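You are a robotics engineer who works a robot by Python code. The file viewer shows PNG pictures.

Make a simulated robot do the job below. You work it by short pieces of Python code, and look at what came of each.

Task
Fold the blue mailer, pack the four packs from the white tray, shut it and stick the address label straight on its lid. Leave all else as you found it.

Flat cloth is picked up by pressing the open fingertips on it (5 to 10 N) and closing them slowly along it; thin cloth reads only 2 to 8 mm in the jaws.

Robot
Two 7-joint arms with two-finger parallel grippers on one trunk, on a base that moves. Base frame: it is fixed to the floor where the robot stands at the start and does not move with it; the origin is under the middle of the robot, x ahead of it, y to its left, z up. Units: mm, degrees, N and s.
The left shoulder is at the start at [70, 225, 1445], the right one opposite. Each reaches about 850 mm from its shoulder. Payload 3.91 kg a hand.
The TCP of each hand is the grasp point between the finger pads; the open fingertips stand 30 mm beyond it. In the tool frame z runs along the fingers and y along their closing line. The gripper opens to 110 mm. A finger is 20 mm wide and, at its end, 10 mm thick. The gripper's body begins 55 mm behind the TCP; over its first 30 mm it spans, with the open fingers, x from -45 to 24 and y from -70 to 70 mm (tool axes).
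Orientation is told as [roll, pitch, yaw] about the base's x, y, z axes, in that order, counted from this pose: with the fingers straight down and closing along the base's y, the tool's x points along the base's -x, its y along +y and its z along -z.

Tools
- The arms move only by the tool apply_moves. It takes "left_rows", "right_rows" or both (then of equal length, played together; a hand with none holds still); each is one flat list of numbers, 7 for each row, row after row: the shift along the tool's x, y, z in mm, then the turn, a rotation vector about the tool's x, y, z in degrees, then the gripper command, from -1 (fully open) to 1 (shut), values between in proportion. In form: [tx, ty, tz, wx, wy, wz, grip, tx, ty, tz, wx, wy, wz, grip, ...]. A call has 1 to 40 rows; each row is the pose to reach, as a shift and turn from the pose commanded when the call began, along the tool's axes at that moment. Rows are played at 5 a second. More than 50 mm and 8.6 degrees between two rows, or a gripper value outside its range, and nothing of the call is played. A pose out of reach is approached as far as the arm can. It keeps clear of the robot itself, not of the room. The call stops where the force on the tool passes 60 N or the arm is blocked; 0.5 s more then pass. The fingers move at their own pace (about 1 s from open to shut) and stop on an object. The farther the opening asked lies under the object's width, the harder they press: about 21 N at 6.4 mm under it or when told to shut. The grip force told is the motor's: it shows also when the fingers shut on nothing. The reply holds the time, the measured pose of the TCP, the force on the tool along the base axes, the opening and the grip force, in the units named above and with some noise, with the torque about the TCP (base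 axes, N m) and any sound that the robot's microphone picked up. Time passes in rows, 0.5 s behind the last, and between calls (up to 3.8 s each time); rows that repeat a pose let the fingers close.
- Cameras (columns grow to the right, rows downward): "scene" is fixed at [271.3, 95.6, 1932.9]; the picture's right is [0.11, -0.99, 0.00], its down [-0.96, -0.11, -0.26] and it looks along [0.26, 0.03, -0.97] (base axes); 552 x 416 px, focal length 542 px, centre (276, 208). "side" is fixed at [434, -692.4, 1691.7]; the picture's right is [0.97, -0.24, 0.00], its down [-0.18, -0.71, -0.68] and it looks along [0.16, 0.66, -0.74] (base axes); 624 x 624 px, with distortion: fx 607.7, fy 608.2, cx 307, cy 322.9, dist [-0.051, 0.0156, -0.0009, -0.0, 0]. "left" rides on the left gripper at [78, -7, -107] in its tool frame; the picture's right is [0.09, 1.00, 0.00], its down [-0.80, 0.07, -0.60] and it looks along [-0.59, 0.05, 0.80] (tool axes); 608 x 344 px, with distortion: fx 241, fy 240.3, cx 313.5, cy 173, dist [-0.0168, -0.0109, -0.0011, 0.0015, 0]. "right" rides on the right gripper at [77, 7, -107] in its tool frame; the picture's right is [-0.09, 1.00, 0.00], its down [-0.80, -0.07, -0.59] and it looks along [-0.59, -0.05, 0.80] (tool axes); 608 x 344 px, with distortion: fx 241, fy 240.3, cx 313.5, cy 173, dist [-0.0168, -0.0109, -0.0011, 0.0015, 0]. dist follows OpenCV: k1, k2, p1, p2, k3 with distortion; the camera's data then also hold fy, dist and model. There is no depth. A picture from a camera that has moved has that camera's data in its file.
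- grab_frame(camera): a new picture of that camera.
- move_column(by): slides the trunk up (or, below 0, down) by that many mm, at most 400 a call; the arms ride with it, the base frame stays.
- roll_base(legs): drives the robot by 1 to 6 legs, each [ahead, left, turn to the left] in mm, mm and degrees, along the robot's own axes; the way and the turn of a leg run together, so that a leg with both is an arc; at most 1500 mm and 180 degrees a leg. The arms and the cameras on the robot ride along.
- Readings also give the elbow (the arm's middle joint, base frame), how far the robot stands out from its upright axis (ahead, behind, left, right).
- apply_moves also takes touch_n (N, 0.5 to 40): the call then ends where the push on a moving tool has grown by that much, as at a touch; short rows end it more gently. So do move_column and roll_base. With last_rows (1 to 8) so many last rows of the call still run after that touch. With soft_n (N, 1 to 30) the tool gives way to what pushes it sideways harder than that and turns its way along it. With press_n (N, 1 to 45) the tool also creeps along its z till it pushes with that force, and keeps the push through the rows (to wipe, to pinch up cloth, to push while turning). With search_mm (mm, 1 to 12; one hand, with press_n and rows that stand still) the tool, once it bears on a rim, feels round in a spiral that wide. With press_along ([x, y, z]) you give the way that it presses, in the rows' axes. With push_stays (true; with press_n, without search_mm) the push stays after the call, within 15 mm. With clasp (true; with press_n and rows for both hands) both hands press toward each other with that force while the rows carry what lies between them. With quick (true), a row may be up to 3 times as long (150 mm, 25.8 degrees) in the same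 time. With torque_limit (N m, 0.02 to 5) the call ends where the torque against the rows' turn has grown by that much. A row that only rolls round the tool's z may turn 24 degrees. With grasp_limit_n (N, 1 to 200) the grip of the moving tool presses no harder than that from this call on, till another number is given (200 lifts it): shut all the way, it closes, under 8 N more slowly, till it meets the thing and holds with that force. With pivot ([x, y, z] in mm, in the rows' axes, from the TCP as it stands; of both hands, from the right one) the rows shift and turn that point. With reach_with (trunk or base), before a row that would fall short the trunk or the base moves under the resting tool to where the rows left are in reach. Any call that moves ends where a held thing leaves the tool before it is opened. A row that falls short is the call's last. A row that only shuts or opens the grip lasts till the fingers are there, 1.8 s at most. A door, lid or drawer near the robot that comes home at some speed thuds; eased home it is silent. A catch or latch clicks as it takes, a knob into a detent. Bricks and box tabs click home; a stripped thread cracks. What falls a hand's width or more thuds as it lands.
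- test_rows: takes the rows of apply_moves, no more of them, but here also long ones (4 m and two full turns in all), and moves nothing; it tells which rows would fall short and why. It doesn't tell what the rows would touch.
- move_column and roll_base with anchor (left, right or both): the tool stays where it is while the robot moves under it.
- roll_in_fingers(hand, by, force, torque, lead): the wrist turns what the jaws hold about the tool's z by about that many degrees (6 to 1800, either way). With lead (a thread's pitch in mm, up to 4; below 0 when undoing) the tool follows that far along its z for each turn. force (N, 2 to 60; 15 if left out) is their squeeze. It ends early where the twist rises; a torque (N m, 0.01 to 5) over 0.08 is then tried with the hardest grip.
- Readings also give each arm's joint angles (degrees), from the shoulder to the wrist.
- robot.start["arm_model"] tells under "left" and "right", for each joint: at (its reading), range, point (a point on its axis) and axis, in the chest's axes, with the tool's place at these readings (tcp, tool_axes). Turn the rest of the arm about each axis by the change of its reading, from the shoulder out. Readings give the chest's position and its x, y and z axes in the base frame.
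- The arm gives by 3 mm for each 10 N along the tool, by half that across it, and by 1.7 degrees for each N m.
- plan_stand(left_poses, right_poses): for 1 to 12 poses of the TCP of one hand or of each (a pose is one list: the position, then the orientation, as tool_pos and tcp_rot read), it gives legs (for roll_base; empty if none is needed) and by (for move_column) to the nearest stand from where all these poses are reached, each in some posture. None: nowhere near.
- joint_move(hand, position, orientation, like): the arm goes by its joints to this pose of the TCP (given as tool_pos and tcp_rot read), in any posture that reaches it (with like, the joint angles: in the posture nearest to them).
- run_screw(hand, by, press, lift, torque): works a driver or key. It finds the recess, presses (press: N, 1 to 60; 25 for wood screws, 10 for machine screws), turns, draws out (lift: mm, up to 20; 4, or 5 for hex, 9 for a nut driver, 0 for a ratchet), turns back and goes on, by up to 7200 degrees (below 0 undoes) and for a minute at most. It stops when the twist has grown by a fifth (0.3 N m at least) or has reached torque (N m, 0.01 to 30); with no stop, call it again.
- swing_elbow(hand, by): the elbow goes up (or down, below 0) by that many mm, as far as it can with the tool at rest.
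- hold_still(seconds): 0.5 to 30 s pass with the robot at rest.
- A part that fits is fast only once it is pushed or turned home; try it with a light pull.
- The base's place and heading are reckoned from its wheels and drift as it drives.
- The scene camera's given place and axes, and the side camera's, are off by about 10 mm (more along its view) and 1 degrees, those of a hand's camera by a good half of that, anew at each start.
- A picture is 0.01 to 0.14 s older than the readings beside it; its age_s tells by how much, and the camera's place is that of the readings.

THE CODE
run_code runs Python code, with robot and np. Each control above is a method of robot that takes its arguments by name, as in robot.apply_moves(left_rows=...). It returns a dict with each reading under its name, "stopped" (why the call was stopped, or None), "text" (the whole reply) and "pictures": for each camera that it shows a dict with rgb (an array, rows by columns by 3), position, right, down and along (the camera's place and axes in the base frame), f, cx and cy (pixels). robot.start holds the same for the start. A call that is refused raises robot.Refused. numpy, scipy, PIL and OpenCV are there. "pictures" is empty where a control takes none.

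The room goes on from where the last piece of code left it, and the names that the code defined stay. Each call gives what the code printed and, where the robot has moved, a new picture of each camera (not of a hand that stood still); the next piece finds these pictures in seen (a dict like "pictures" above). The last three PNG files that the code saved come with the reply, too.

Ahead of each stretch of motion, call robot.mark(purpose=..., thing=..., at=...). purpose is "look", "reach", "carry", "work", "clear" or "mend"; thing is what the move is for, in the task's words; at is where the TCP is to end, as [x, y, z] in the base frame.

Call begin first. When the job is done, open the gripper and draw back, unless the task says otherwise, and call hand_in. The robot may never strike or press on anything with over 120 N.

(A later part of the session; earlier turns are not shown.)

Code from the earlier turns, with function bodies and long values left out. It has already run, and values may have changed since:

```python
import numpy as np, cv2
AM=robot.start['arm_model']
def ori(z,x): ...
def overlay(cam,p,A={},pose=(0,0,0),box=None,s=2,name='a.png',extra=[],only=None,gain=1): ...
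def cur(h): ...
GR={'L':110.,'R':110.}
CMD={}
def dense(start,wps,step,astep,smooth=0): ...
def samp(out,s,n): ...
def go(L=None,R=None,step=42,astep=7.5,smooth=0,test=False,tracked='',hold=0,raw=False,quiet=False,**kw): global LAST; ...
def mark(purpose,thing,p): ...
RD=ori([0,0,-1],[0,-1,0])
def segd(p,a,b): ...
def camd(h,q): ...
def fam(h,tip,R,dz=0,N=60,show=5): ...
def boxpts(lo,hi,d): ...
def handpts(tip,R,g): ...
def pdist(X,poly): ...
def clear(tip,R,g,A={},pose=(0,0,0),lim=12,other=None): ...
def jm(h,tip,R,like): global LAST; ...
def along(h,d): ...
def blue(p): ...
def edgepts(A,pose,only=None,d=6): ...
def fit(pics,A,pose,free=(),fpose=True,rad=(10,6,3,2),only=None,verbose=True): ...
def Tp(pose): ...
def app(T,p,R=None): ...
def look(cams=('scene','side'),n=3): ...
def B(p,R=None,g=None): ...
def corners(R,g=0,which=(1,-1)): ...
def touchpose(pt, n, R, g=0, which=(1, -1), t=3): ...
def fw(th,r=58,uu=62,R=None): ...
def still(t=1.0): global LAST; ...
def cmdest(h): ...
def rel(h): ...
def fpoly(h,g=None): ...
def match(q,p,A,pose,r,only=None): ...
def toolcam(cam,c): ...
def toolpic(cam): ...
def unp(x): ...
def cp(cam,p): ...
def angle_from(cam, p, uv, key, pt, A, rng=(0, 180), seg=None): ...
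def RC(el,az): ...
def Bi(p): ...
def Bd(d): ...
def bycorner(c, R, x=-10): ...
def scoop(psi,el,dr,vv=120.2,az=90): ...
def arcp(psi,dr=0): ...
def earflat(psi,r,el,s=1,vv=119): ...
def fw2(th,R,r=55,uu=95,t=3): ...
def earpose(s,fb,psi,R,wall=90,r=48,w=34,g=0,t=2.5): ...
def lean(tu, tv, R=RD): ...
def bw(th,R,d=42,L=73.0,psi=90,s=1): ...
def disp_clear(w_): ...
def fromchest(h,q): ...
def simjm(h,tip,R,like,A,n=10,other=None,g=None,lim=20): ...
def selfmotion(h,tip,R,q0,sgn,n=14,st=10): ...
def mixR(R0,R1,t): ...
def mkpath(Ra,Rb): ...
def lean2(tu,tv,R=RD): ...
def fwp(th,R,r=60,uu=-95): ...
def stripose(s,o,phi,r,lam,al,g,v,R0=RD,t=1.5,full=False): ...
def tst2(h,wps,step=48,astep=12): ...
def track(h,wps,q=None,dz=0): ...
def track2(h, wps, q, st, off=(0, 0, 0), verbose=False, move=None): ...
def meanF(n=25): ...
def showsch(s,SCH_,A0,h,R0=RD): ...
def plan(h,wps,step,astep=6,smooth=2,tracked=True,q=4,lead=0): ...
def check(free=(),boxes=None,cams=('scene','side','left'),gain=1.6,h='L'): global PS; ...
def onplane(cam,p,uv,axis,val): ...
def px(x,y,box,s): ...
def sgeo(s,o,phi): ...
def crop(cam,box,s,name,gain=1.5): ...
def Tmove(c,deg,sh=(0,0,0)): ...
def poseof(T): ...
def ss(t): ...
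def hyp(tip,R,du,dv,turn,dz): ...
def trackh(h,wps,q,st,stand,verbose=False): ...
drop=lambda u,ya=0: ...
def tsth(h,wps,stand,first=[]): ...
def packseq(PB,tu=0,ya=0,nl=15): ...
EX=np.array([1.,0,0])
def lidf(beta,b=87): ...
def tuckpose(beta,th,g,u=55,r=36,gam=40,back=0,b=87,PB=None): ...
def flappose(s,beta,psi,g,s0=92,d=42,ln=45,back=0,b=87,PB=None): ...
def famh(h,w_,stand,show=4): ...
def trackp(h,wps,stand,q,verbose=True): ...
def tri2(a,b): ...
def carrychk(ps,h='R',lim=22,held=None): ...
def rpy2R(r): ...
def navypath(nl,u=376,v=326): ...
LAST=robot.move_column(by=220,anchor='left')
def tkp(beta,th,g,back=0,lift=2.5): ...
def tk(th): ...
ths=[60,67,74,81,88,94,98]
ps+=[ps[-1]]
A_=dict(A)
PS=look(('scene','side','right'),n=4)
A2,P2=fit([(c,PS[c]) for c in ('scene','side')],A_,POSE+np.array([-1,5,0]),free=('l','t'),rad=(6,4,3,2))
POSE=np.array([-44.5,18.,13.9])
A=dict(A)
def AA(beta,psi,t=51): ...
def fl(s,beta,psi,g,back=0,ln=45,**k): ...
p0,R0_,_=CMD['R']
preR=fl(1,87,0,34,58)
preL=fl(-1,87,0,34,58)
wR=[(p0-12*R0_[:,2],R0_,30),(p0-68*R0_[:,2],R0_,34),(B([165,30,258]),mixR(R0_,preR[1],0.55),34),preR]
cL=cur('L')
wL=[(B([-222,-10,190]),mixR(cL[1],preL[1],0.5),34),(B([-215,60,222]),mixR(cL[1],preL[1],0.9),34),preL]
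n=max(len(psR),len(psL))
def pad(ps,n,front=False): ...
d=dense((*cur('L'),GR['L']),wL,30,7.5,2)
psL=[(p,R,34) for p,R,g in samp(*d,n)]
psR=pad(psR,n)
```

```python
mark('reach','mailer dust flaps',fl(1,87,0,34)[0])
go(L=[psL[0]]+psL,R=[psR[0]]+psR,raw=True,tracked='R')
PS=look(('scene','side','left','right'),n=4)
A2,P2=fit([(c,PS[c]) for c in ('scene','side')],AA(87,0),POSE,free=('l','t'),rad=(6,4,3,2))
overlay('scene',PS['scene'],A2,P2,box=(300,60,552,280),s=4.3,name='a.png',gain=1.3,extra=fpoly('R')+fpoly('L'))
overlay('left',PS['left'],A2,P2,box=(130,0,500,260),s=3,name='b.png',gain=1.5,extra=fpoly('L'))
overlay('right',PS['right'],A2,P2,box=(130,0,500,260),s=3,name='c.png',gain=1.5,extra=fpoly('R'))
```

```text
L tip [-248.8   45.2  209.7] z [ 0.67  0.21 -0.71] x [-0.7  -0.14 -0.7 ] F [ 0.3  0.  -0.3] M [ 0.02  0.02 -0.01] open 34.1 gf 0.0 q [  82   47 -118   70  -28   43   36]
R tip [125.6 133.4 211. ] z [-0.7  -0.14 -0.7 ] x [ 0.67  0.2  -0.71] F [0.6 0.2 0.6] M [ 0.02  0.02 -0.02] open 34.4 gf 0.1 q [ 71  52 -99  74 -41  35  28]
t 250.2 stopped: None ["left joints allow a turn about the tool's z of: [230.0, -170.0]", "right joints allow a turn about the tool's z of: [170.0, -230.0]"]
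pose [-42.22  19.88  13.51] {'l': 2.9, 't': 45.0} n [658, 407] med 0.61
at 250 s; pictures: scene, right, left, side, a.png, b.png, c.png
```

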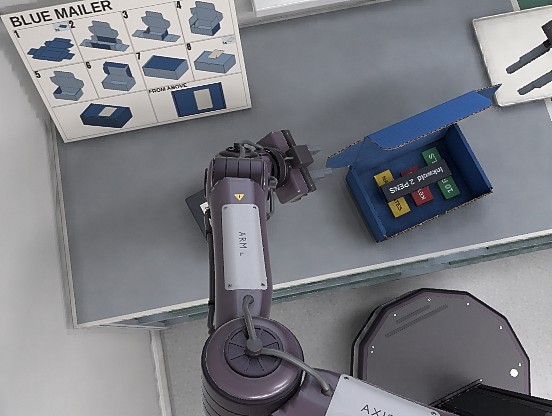

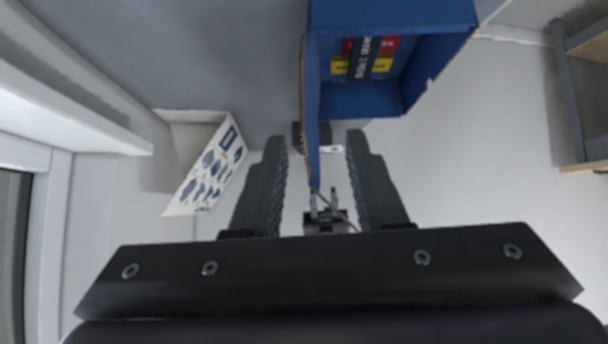

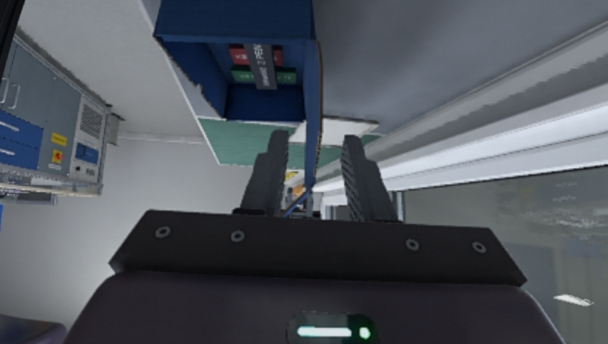

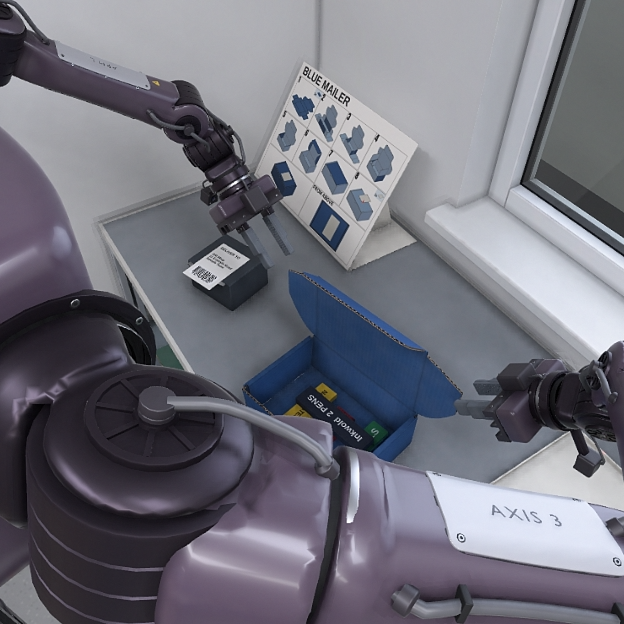

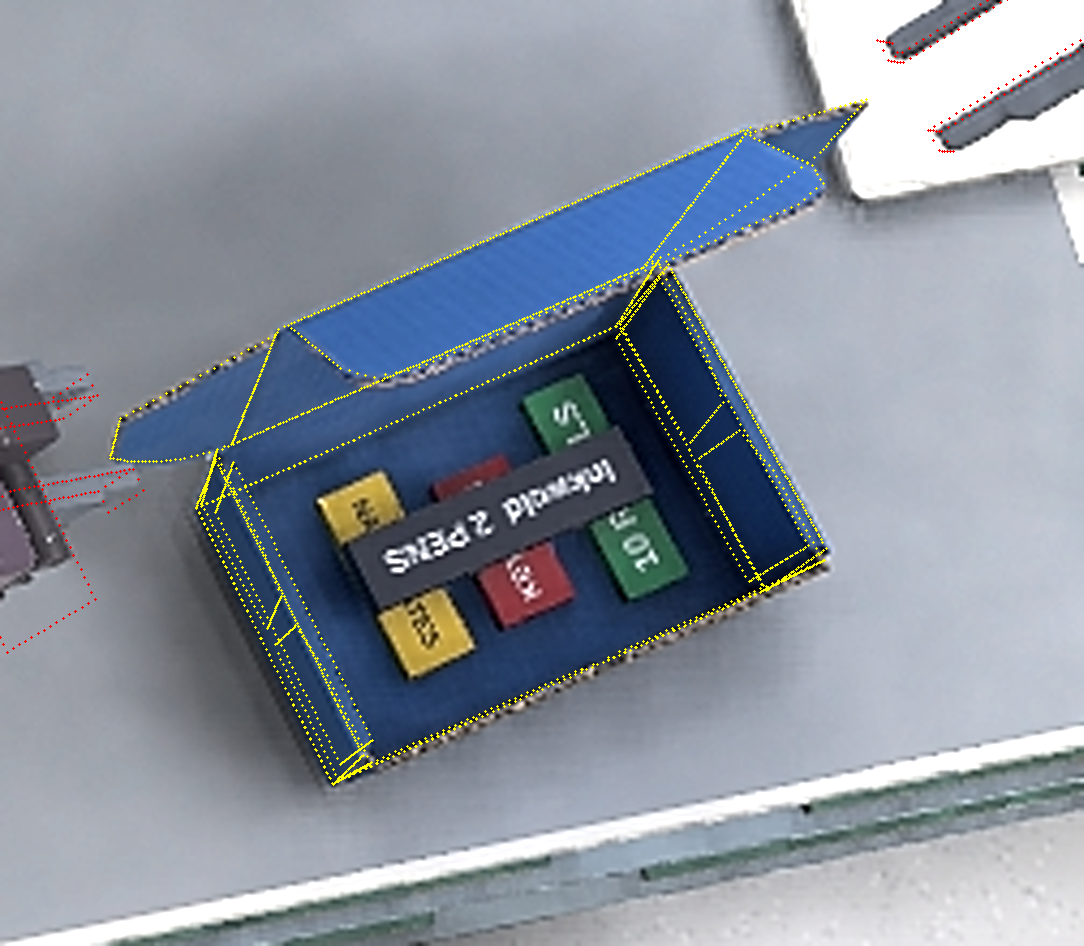

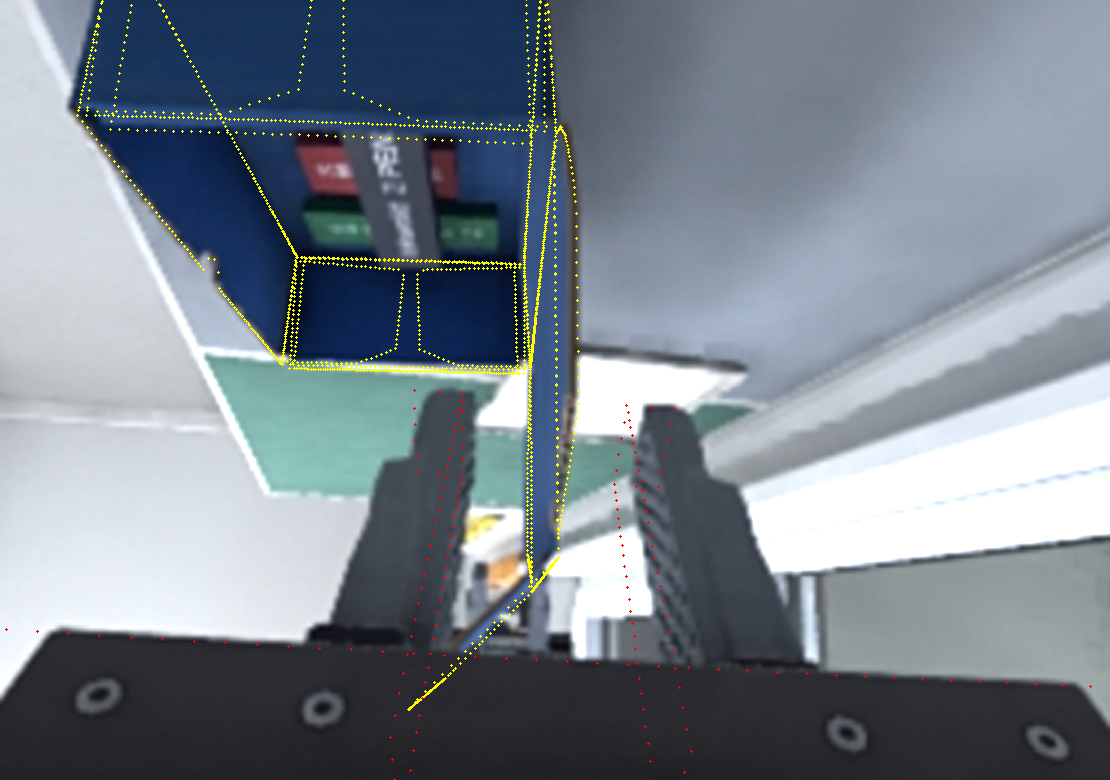

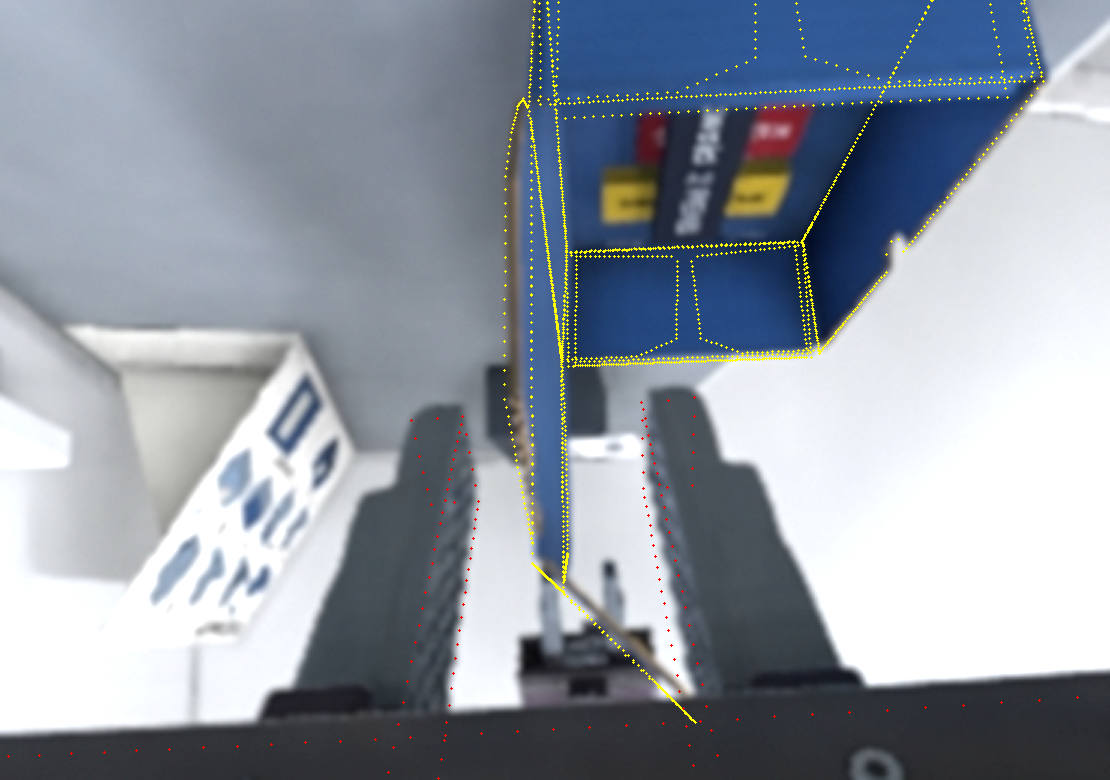

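```python
POSE=np.array([-42.2,19.0,13.5]); A=AA(90.5,0,45)
PBS={1:np.array([-41.9,18.7,13.5]),-1:np.array([-40.2,15.9,13.5])}
def fl(s,beta,psi,g,back=0,ln=45,du=0.75,**k):
    p,R,g=flappose(s,beta,psi,g,back=back,ln=ln,PB=PBS[s],**k)
    return (p+Bd(EX)*s*du*np.sin(np.radians(min(psi,90))),R,g)
def seqF(s):
    a=[fl(s,90.5,0,34,40),fl(s,90.5,0,34,16),fl(s,90.5,0,0,0),fl(s,90.5,0,0),fl(s,90.5,0,0),fl(s,90.5,0,0)]
    b=[fl(s,90.5+2.5*ss(min(p/30,1)),p,0) for p in (4,11,19,27,35,43,51,59,67,75,83,91,97,100)]
    c=[fl(s,b_,p,0) for b_,p in ((90,100),(85,100),(80,100),(75,99),(70,98),(65,97),(60,96),(56,95),(52,95))]
    return a,b,c
aL,bL,cL_=seqF(-1); aR,bR,cR_=seqF(1)
go(L=aL+bL+cL_,R=aR+bR+cR_,raw=True,test=True);
print(AM['left'] if 'left' in AM else AM.keys())
```

```text
rows 29 every row is in reach
{'at': [18.86, 5.07, -0.14, 79.0, 32.18, -99.15, -33.36], 'range': [[-66.0, 170.0], [-23.0, 147.0], [-147.0, 147.0], [2.0, 144.0], [-84.0, 84.0], [-115.0, 115.0], [-172.0, 172.0]], 'point': [[64.7, 156.3, 0.3], [64.7, 226.3, 0.2], [94.0, 234.2, -84.5], [181.2, 252.6, -275.7], [466.1, 258.5, -255.3], [527.9, 299.2, -243.0], [528.2, 299.1, -298.0]], 'axis': [[0.0, -1.0, 0.0009], [0.9451, 0.0003, 0.3267], [-0.3254, -0.0876, 0.9415], [0.0266, -0.9962, -0.0835], [-0.1391, -0.0864, 0.9865], [0.5498, -0.8353, 0.0044], [-0.0064, 0.0011, 1.0]], 'slides': [False, False, False, False, False, False, False], 'tcp': [529.1, 299.0, -433.0], 'tool_axes': [[-1.0, 0.0001, -0.0064], [0.0001, 1.0, -0.0011], [0.0064, -0.0011, -1.0]]}
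at 250 s; pictures: scene, side
```

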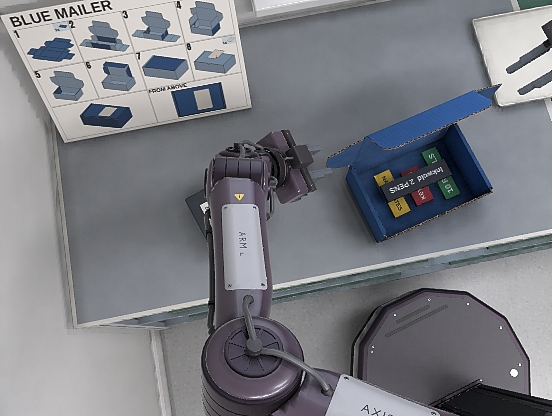

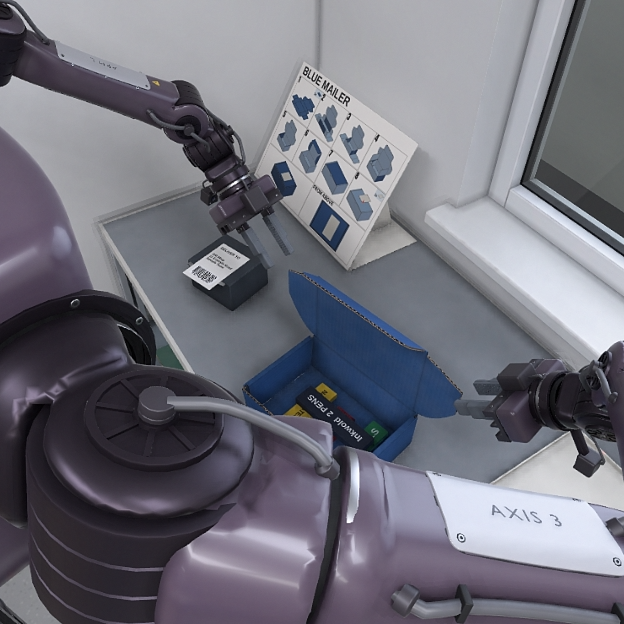

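```python
go(L=aL,R=aR,raw=True)
ok=abs(LAST['left_opening'])<5 and abs(LAST['right_opening'])<5 if 'left_opening' in LAST else None
print(ok,[k for k in LAST.keys()])
if ok:
    mark('work','mailer dust flaps',fl(1,93,100,0)[0])
    go(L=bL[:8],R=bR[:8],raw=True,tracked='LR')
PS=look(('scene','side','left','right'),n=3)
```

```text
L tip [-206.4   59.6  170.6] z [ 0.69  0.16 -0.71] x [-0.69 -0.17 -0.71] F [ 0.   1.1 -0.9] M [-0.11  0.18  0.02] open 2.2 gf 21.1 q [  75   38 -116   62  -27   44   39]
R tip [ 86.9 134.5 168.5] z [-0.68 -0.17 -0.71] x [ 0.69  0.16 -0.7 ] F [-0.  -0.1  3.1] M [ 0.02 -0.09  0.04] open 2.2 gf 20.9 q [ 67  42 -99  64 -40  36  30]
t 252.3 stopped: None ['left_mean force: [0.27, 0.28, 0.0]', 'right_mean force: [-0.19, -0.08, 1.13]', "left joints allow a turn about the tool's z of: [240.0, -180.0]", "right joints allow a turn about the tool's z of: [170.0, -240.0]"]
True ['stopped', 'text', 'time', 'left_tool_pos', 'left_tcp_rot', 'left_force', 'left_mean force', 'left_wrist_torque', 'left_opening', 'left_grip_force', 'left_joint angles', 'left_elbow', 'right_tool_pos', 'right_tcp_rot', 'right_force', 'right_mean force', 'right_wrist_torque', 'right_opening', 'right_grip_force', 'right_joint angles', 'right_elbow', "left joints allow a turn about the tool's z of", "right joints allow a turn about the tool's z of", 'trunk travel left (down, up)', 'robot x, y, heading', 'stands out', 'chest position', 'chest axes', 'pictures']
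L tip [-180.2   32.4  173.4] z [ 0.22  0.64 -0.74] x [-0.21 -0.71 -0.68] F [ 0.8  0.9 -1. ] M [-0.08  0.09 -0.17] open 2.5 gf 21.1 q [  60   56 -103  104   -9  -23   80]
R tip [ 76.   98.3 170.5] z [-0.49  0.46 -0.74] x [ 0.51 -0.54 -0.67] F [-2.2 -1.5  2.6] M [0.   0.11 0.23] open 2.3 gf 21.2 q [ 46  56 -86 104 -12 -27  76]
t 254.4 stopped: None ["left joints allow a turn about the tool's z of: [270.0, -100.0]", "right joints allow a turn about the tool's z of: [170.0, -270.0]"]
at 254 s; pictures: scene, right, left, side
```

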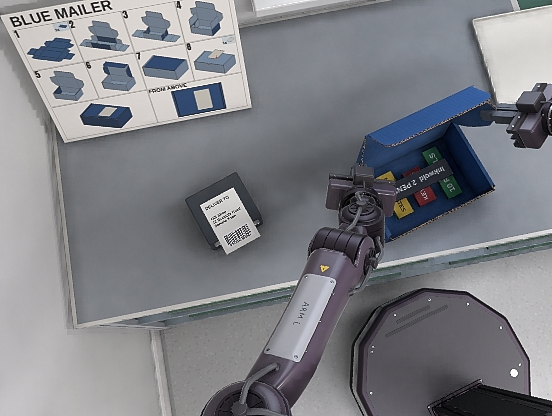

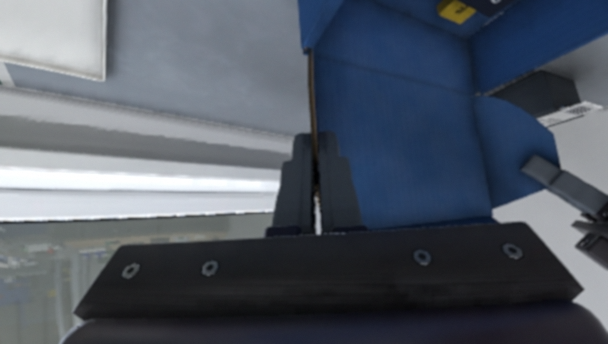

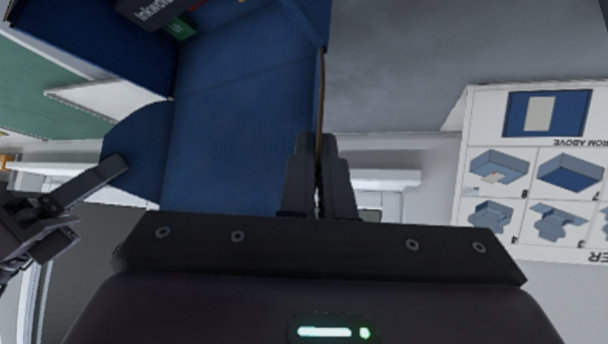

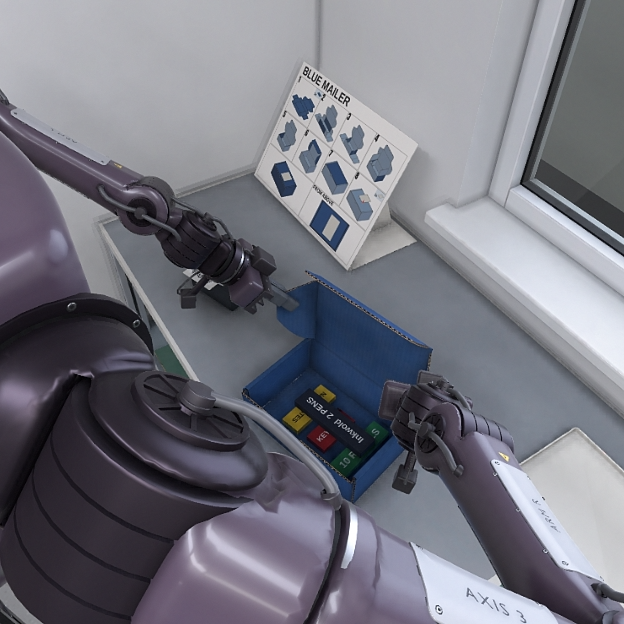

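```python
def off(ps,d,ramp=3): return [(p+np.array(d,float)*min(1,(i+1)/ramp),R,g) for i,(p,R,g) in enumerate(ps)]
dL_=[0,0,-0.8]; dR_=[0,0,0.6]
rl=off(bL[8:]+cL_,dL_); rr=off(bR[8:]+cR_,dR_)
go(L=rl[:10],R=rr[:10],raw=True,tracked='LR',test=True)
go(L=rl[:10],R=rr[:10],raw=True,tracked='LR')
PS=look(('scene','side','left','right'),n=3)
crop('left',(150,0,608,240),2.4,'a.png',1.7); crop('right',(0,0,458,240),2.4,'b.png',1.7)
```

```text
rows 10 every row is in reach
L tip [-144.7    9.5  157.1] z [-0.3   0.81 -0.5 ] x [ 0.22 -0.46 -0.86] F [2.  1.7 0.2] M [ 0.38  0.2  -0.2 ] open 2.5 gf 20.9 q [  72   20 -144  100   28  -80  118]
R tip [ 55.1  62.7 156.6] z [-0.1   0.86 -0.5 ] x [ 0.01 -0.5  -0.86] F [-0.3  0.8  0.8] M [-0.43  0.18  0.23] open 2.3 gf 21.0 q [  68   21 -141   98   38  -82  107]
t 257.1 stopped: None ["left joints allow a turn about the tool's z of: [360.0, -170.0]", "right joints allow a turn about the tool's z of: [170.0, -360.0]"]
at 257 s; pictures: scene, right, left, side, a.png, b.png
```

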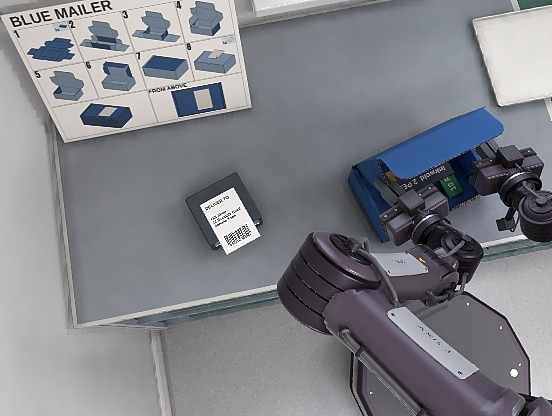

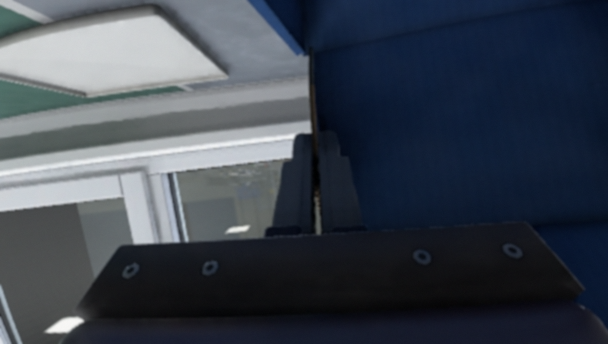

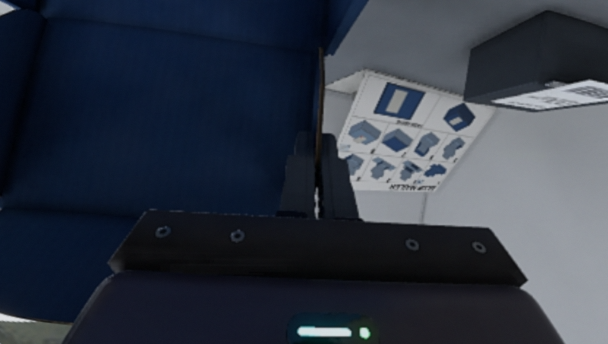

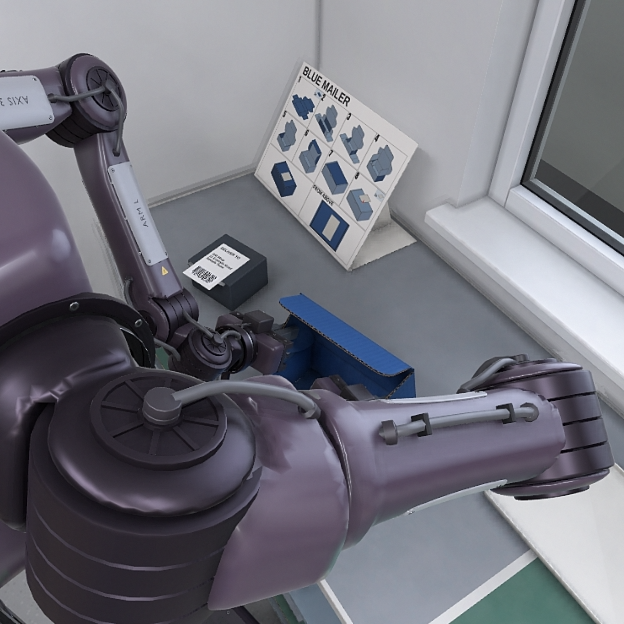

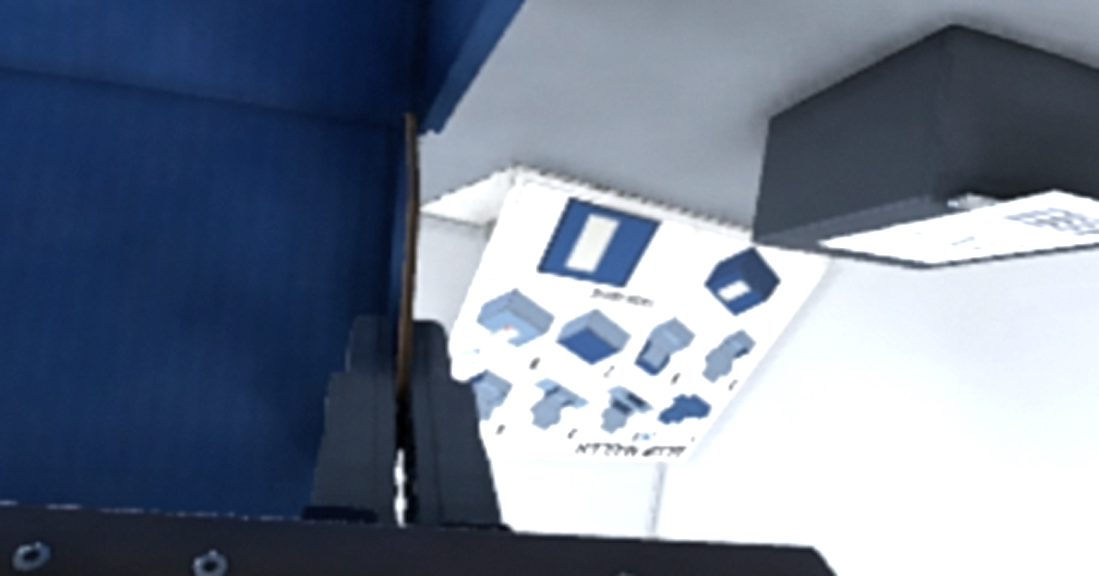

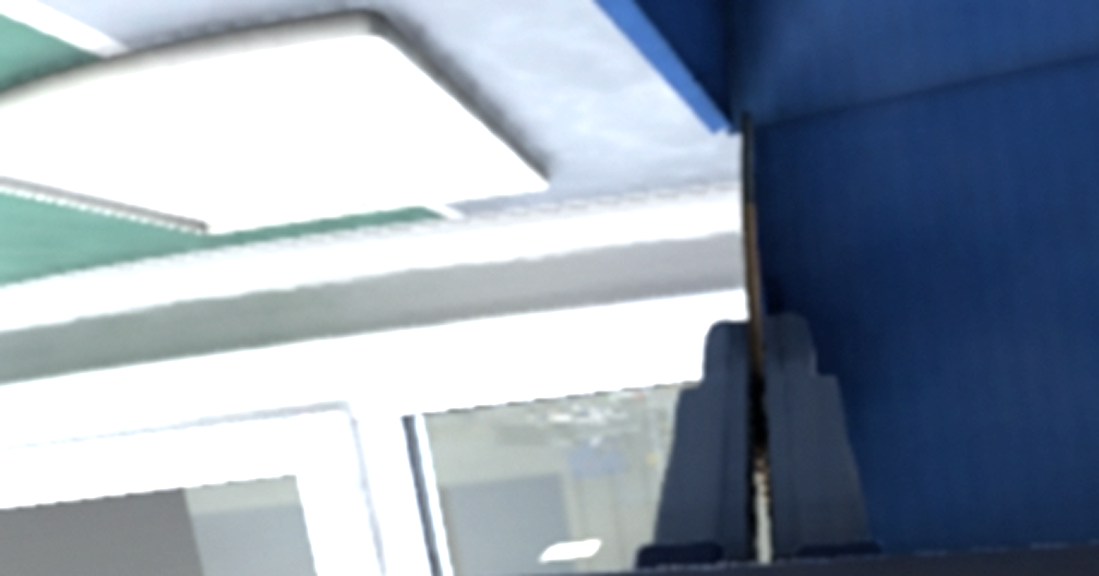

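```python
def lowF(s,bs): return off([fl(s,b_,p,0) for b_,p in bs],dL_ if s<0 else dR_,1)
bs=[(71,98),(67,97.5),(63,97),(59,96),(55,95),(52,94),(49,93),(46,93)]
go(L=lowF(-1,bs),R=lowF(1,bs),raw=True,tracked='LR',test=True)
for (b_,p),a,c in zip(bs,lowF(1,bs),lowF(-1,bs)):
    print(b_,clear(*a[:2],3,AA(b_,p,45),POSE,lim=30),clear(*c[:2],3,AA(b_,p,45),POSE,lim=30))
print(LAST['left_elbow'],LAST['right_elbow'],LAST['chest position'],LAST['trunk travel left (down, up)'])
track('L',lowF(-1,bs)); track('R',lowF(1,bs))
```

```text
rows 8 every row is in reach
71 {'fp-dR': 0.4, 'fm-dR': 2.6, 'body-t': 21.3} {'fp-dL': 1.6, 'fm-dL': 1.4, 'body-t': 24.0}
67 {'fp-dR': 0.4, 'fm-dR': 2.5, 'body-t': 21.5} {'fp-dL': 1.6, 'fm-dL': 1.4, 'body-t': 24.0}
63 {'fp-dR': 0.5, 'fm-dR': 2.5, 'body-t': 21.7} {'fp-dL': 1.5, 'fm-dL': 1.5, 'body-t': 24.1}
59 {'fp-dR': 0.5, 'fm-dR': 2.5, 'body-t': 22.2} {'fp-dL': 1.4, 'fm-dL': 1.6, 'body-t': 24.4}
55 {'fp-dR': 0.5, 'fm-dR': 2.5, 'body-t': 22.6} {'fp-dL': 1.4, 'fm-dL': 1.6, 'body-t': 24.7}
52 {'fp-dR': 0.5, 'fm-dR': 2.5, 'body-t': 23.1} {'fp-dL': 1.3, 'fm-dL': 1.7, 'body-t': 25.1}
49 {'fp-dR': 0.5, 'fm-dR': 2.5, 'body-f': 28.7, 'body-t': 23.5} {'fp-dL': 1.2, 'fp-oL': 28.7, 'fp-rL': 28.6, 'fp-iL': 28.8, 'fm-dL': 1.8, 'body-f': 29.5, 'body-t': 25.5}
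46 {'fp-f': 28.5, 'fp-dR': 0.5, 'fp-oR': 29.0, 'fp-rR': 26.4, 'fp-iR': 26.4, 'fm-f': 28.0, 'fm-efR': 29.1, 'fm-dR': 2.5, 'fm-oR': 25.1, 'fm-rR': 25.1, 'fm-iR': 25.3, 'body-f': 22.2, 'body-t': 23.5, 'body-efR': 23.9, 'body-oR': 25.2, 'body-rR': 29.1, 'body-iR': 29.1, 'cam-table': 22.8} {'fp-f': 26.5, 'fp-efL': 27.6, 'fp-dL': 1.2, 'fp-oL': 23.8, 'fp-rL': 23.7, 'fp-iL': 23.9, 'fm-f': 27.1, 'fm-dL': 1.8, 'fm-oL': 28.5, 'fm-rL': 25.5, 'fm-iL': 25.5, 'body-f': 23.4, 'body-t': 25.3, 'body-efL': 25.3, 'body-oL': 27.4, 'cam-table': 22.4}
[327.0, 43.2, 1333.3] [649.4, -506.3, 1314.8] [208.4, -399.1, 1436.2] [-930.0, 10.0]
[-104.    8.  150.] [  74   14 -145   97   31  -83  124] 51.6 7.1 155
[-104.    3.  145.] [  76    8 -145   97   11  -88  148] 72.8 10.2 160
[-104.   -1.  139.] [  73    4 -145   93  -15  -91  170] 53.6 5.8 161
[-105.   -6.  133.] [  71    2 -145   90  -13  -95  170] 71.9 7.6 157
[-106.   -9.  127.] [  68   -1 -145   86  -13  -98  170] 84.7 9.2 154
[-107.  -12.  123.] [  66   -2 -145   84  -12 -100  170] 92.4 10.5 152
[-107.  -14.  118.] [  64   -3 -145   80  -12 -102  170] 97.4 11.9 150
[-107.  -17.  113.] [  61   -4 -145   76  -12 -104  170] 95.5 13.0 148
[105.  11. 151.] [  70   15 -145   95   42  -85  113] 31.2 4.5 146
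[105.   6. 146.] [  73   10 -145   95   25  -90  134] 60.2 8.8 154
[106.   2. 141.] [  71    7 -145   92   -8  -93  164] 35.1 5.3 159
[107.  -3. 135.] [  68    4 -145   88  -15  -97  170] 40.0 4.2 156
[107.  -6. 129.] [  65    1 -145   85  -14 -100  170] 54.9 6.0 153
[108.  -9. 124.] [  64    0 -145   82  -14 -102  170] 64.1 7.5 151
[109. -11. 119.] [  61   -2 -145   78  -14 -103  170] 70.5 9.0 149
[109. -13. 115.] [  59   -3 -145   74  -13 -105  170] 70.7 10.2 147
at 257 s; pictures: scene, side
```

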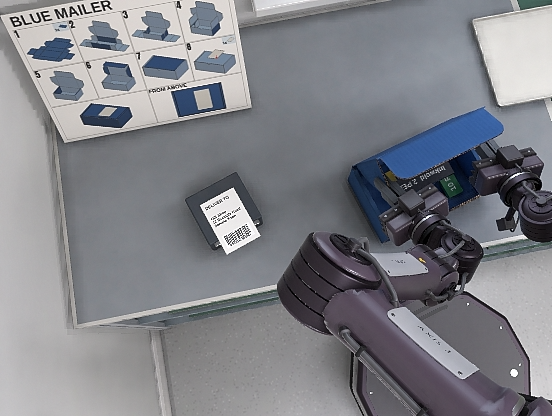

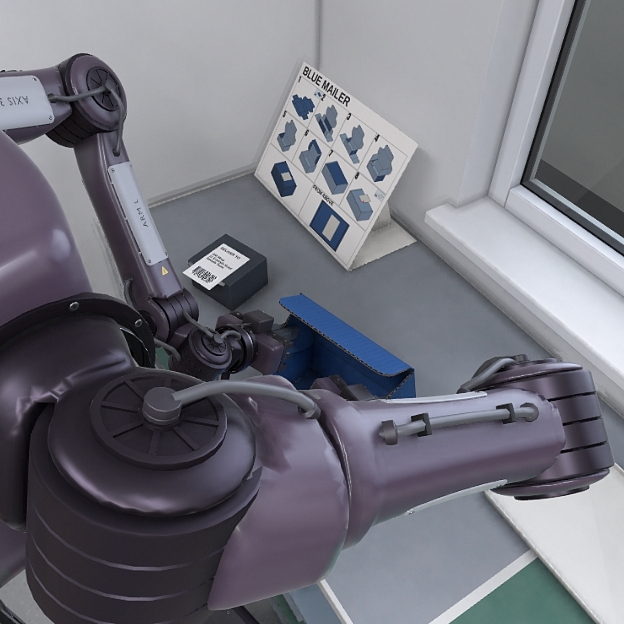

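```python
bs=[(71,98),(67,97.5),(63,97),(59,96),(55,95),(51.5,94),(48,93)]
mark('work','mailer lid',fl(1,48,93,0)[0])
go(L=lowF(-1,bs),R=lowF(1,bs),raw=True,tracked='LR')
print(np.round(Bi(cur('L')[0]),1),np.round(Bi(CMD['L'][0]),1),np.round(Bi(cur('R')[0]),1),np.round(Bi(CMD['R'][0]),1))
PS=look(('scene','side','left','right'),n=3)
A2,P2=fit([(c,PS[c]) for c in ('scene','side')],AA(48,93,45),POSE,free=('l','t'),rad=(6,4,3,2))
overlay('scene',PS['scene'],A2,P2,box=(320,90,552,300),s=4.6,name='a.png',gain=1.3,extra=fpoly('R')+fpoly('L'))
crop('left',(150,0,608,240),2.4,'b.png',1.9); crop('right',(0,0,458,240),2.4,'c.png',1.9)
```

```text
L tip [-141.6  -20.2  120.3] z [-0.27  0.96 -0.05] x [ 0.04 -0.04 -1.  ] F [1.7 2.7 4.3] M [-0.17  0.23 -0.01] open 2.5 gf 21.1 q [  0  15 -68  65  69   7  40]
R tip [ 67.1  34.8 118.4] z [-0.21  0.98 -0.04] x [-0.03 -0.05 -1.  ] F [-2.1 -2.1  0.9] M [0.36 0.08 0.32] open 2.3 gf 20.9 q [ -4  11 -61  64  67  12  38]
t 264.0 stopped: None ["left joints allow a turn about the tool's z of: [220.0, -170.0]", "right joints allow a turn about the tool's z of: [170.0, -220.0]"]
[-105.8  -14.9  120.3] [-107.3  -15.2  116.4] [110.  -10.2 118.4] [108.8 -12.1 117.8]
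pose [-36.97  21.29  14.53] {'l': 45.4, 't': 44.1} n [532, 362] med 0.89
at 264 s; pictures: scene, right, left, side, a.png, b.png, c.png
```

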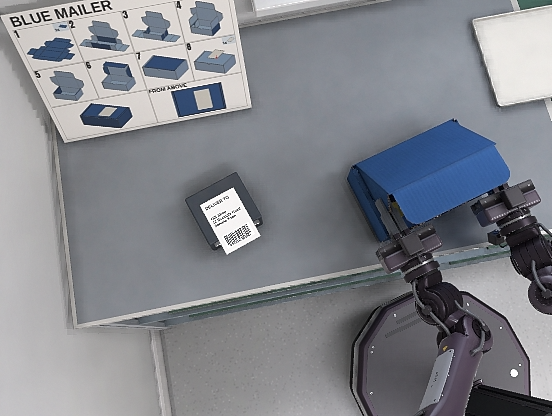

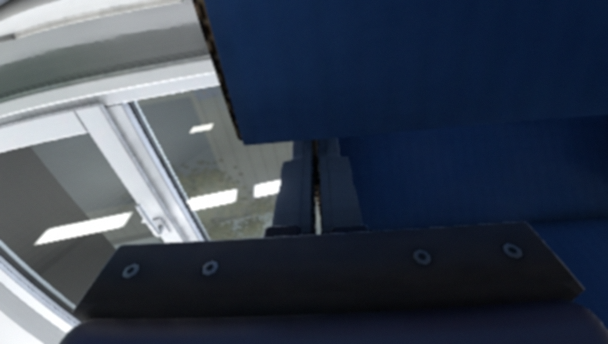

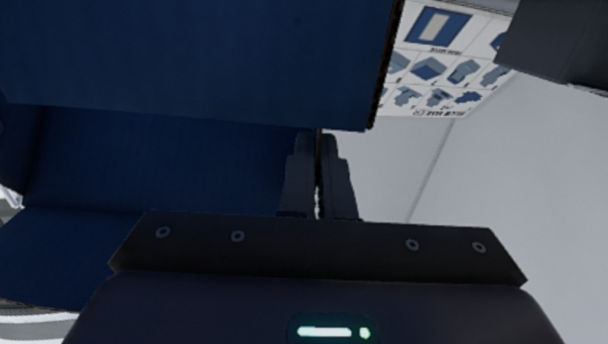

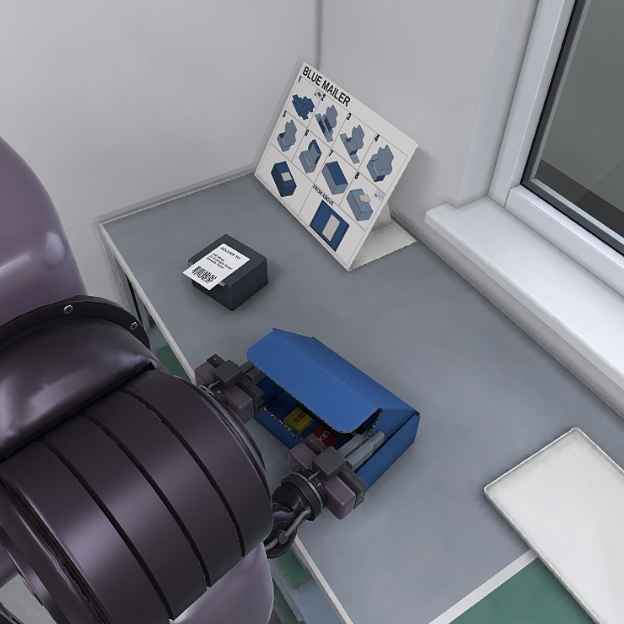

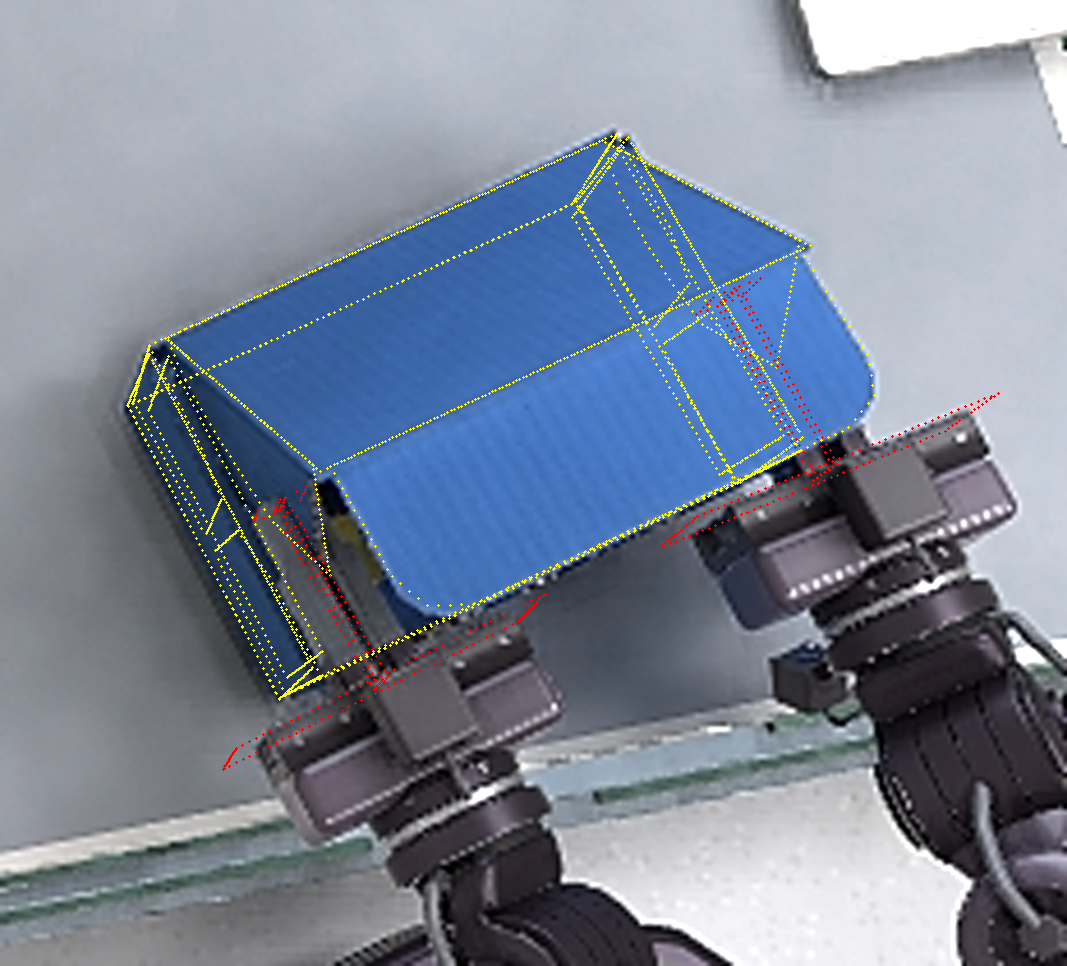

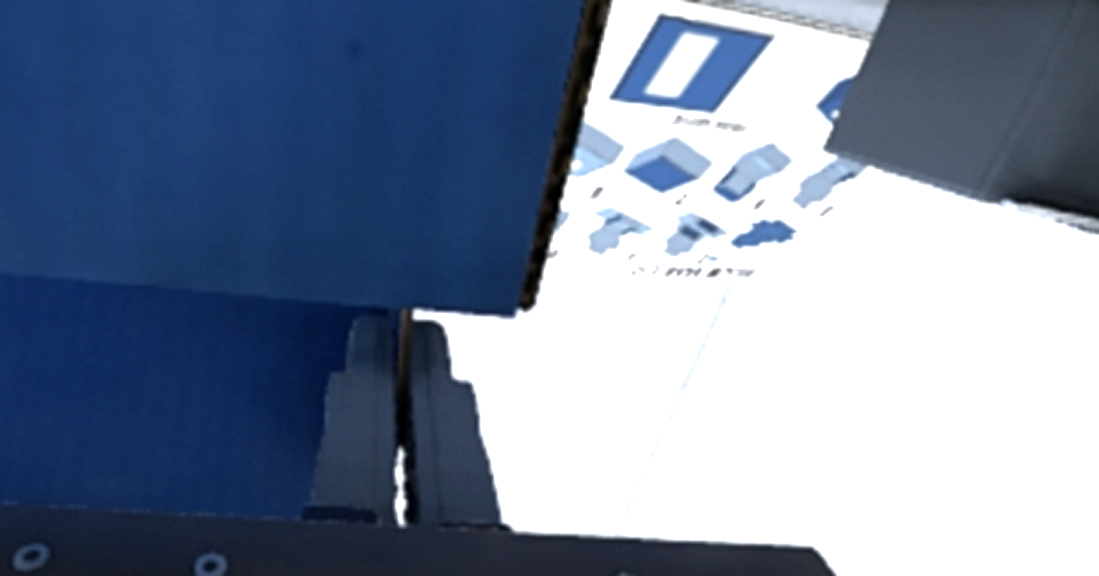

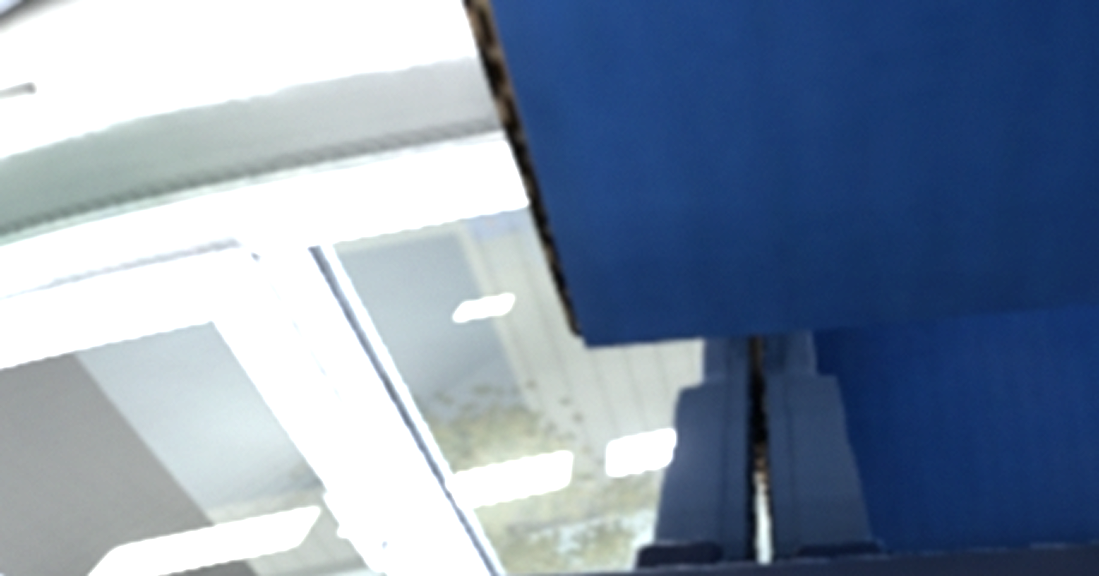

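```python
POSE=np.array([-37.3,20.0,14.5]); A=AA(48,92,44)
def Rp(pitch):  # blank frame: fingers point +v, pitched down, camera below/toward robot
    c,s=np.cos(np.radians(pitch)),np.sin(np.radians(pitch)); return ori(np.array([0,c,-s]),np.array([0,-s,-c]))
print(Rp(90),RD)
def pushpose(beta,th,g,r=45,u=-25,pitch=20,gap=0,b=87):
    H,es,en=lidf(beta,b); et=np.cos(np.radians(th))*es+np.sin(np.radians(th))*en; no=np.sin(np.radians(th))*es-np.cos(np.radians(th))*en
    R=Rp(pitch); c=H+149.5*es+r*et+(2.5+gap)*no+u*EX
    return B(c-9*R[:,0],R,g)
pl,Rl,_=CMD['L']; pr,Rr,_=CMD['R']
wL=[(pl-50*Rl[:,2],Rl,18),B([-128,-92,135],Rp(8),18),B([-120,-98,205],Rp(18),18),B([-60,-75,222],Rp(20),18),pushpose(48,44,18,gap=10)]
wL2=[pushpose(b_,t,18) for b_,t in ((48,44),(42,75),(28,104),(20,95))]
wR=[(pr-50*Rr[:,2],Rr,18),B([165,-62,135],Rp(15),30),B([185,30,140],Rp(55),60),B([150,125,130],Rp(92),90),B([40,118,100],Rp(104),90),B([0,104,50],Rp(104),90)]
print(tst2('L',wL+wL2)); print(tst2('R',wR))
```

```text
[[ 0. -1.  0.]
 [-1.  0.  0.]
 [-0. -0. -1.]] [[ 0. -1.  0.]
 [-1. -0.  0.]
 [ 0. -0. -1.]]
every row is in reach
right hand would fall short: row 5, 6 (row 5: joint 4 at its end (1 is at the shoulder); short by 30.0 mm and 3.0 degrees; the last pose is in reach with the trunk moved by -100.0 mm; with reach_with the robot looks for a place from which the rows are in reach)
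at 264 s; pictures: scene, side
```

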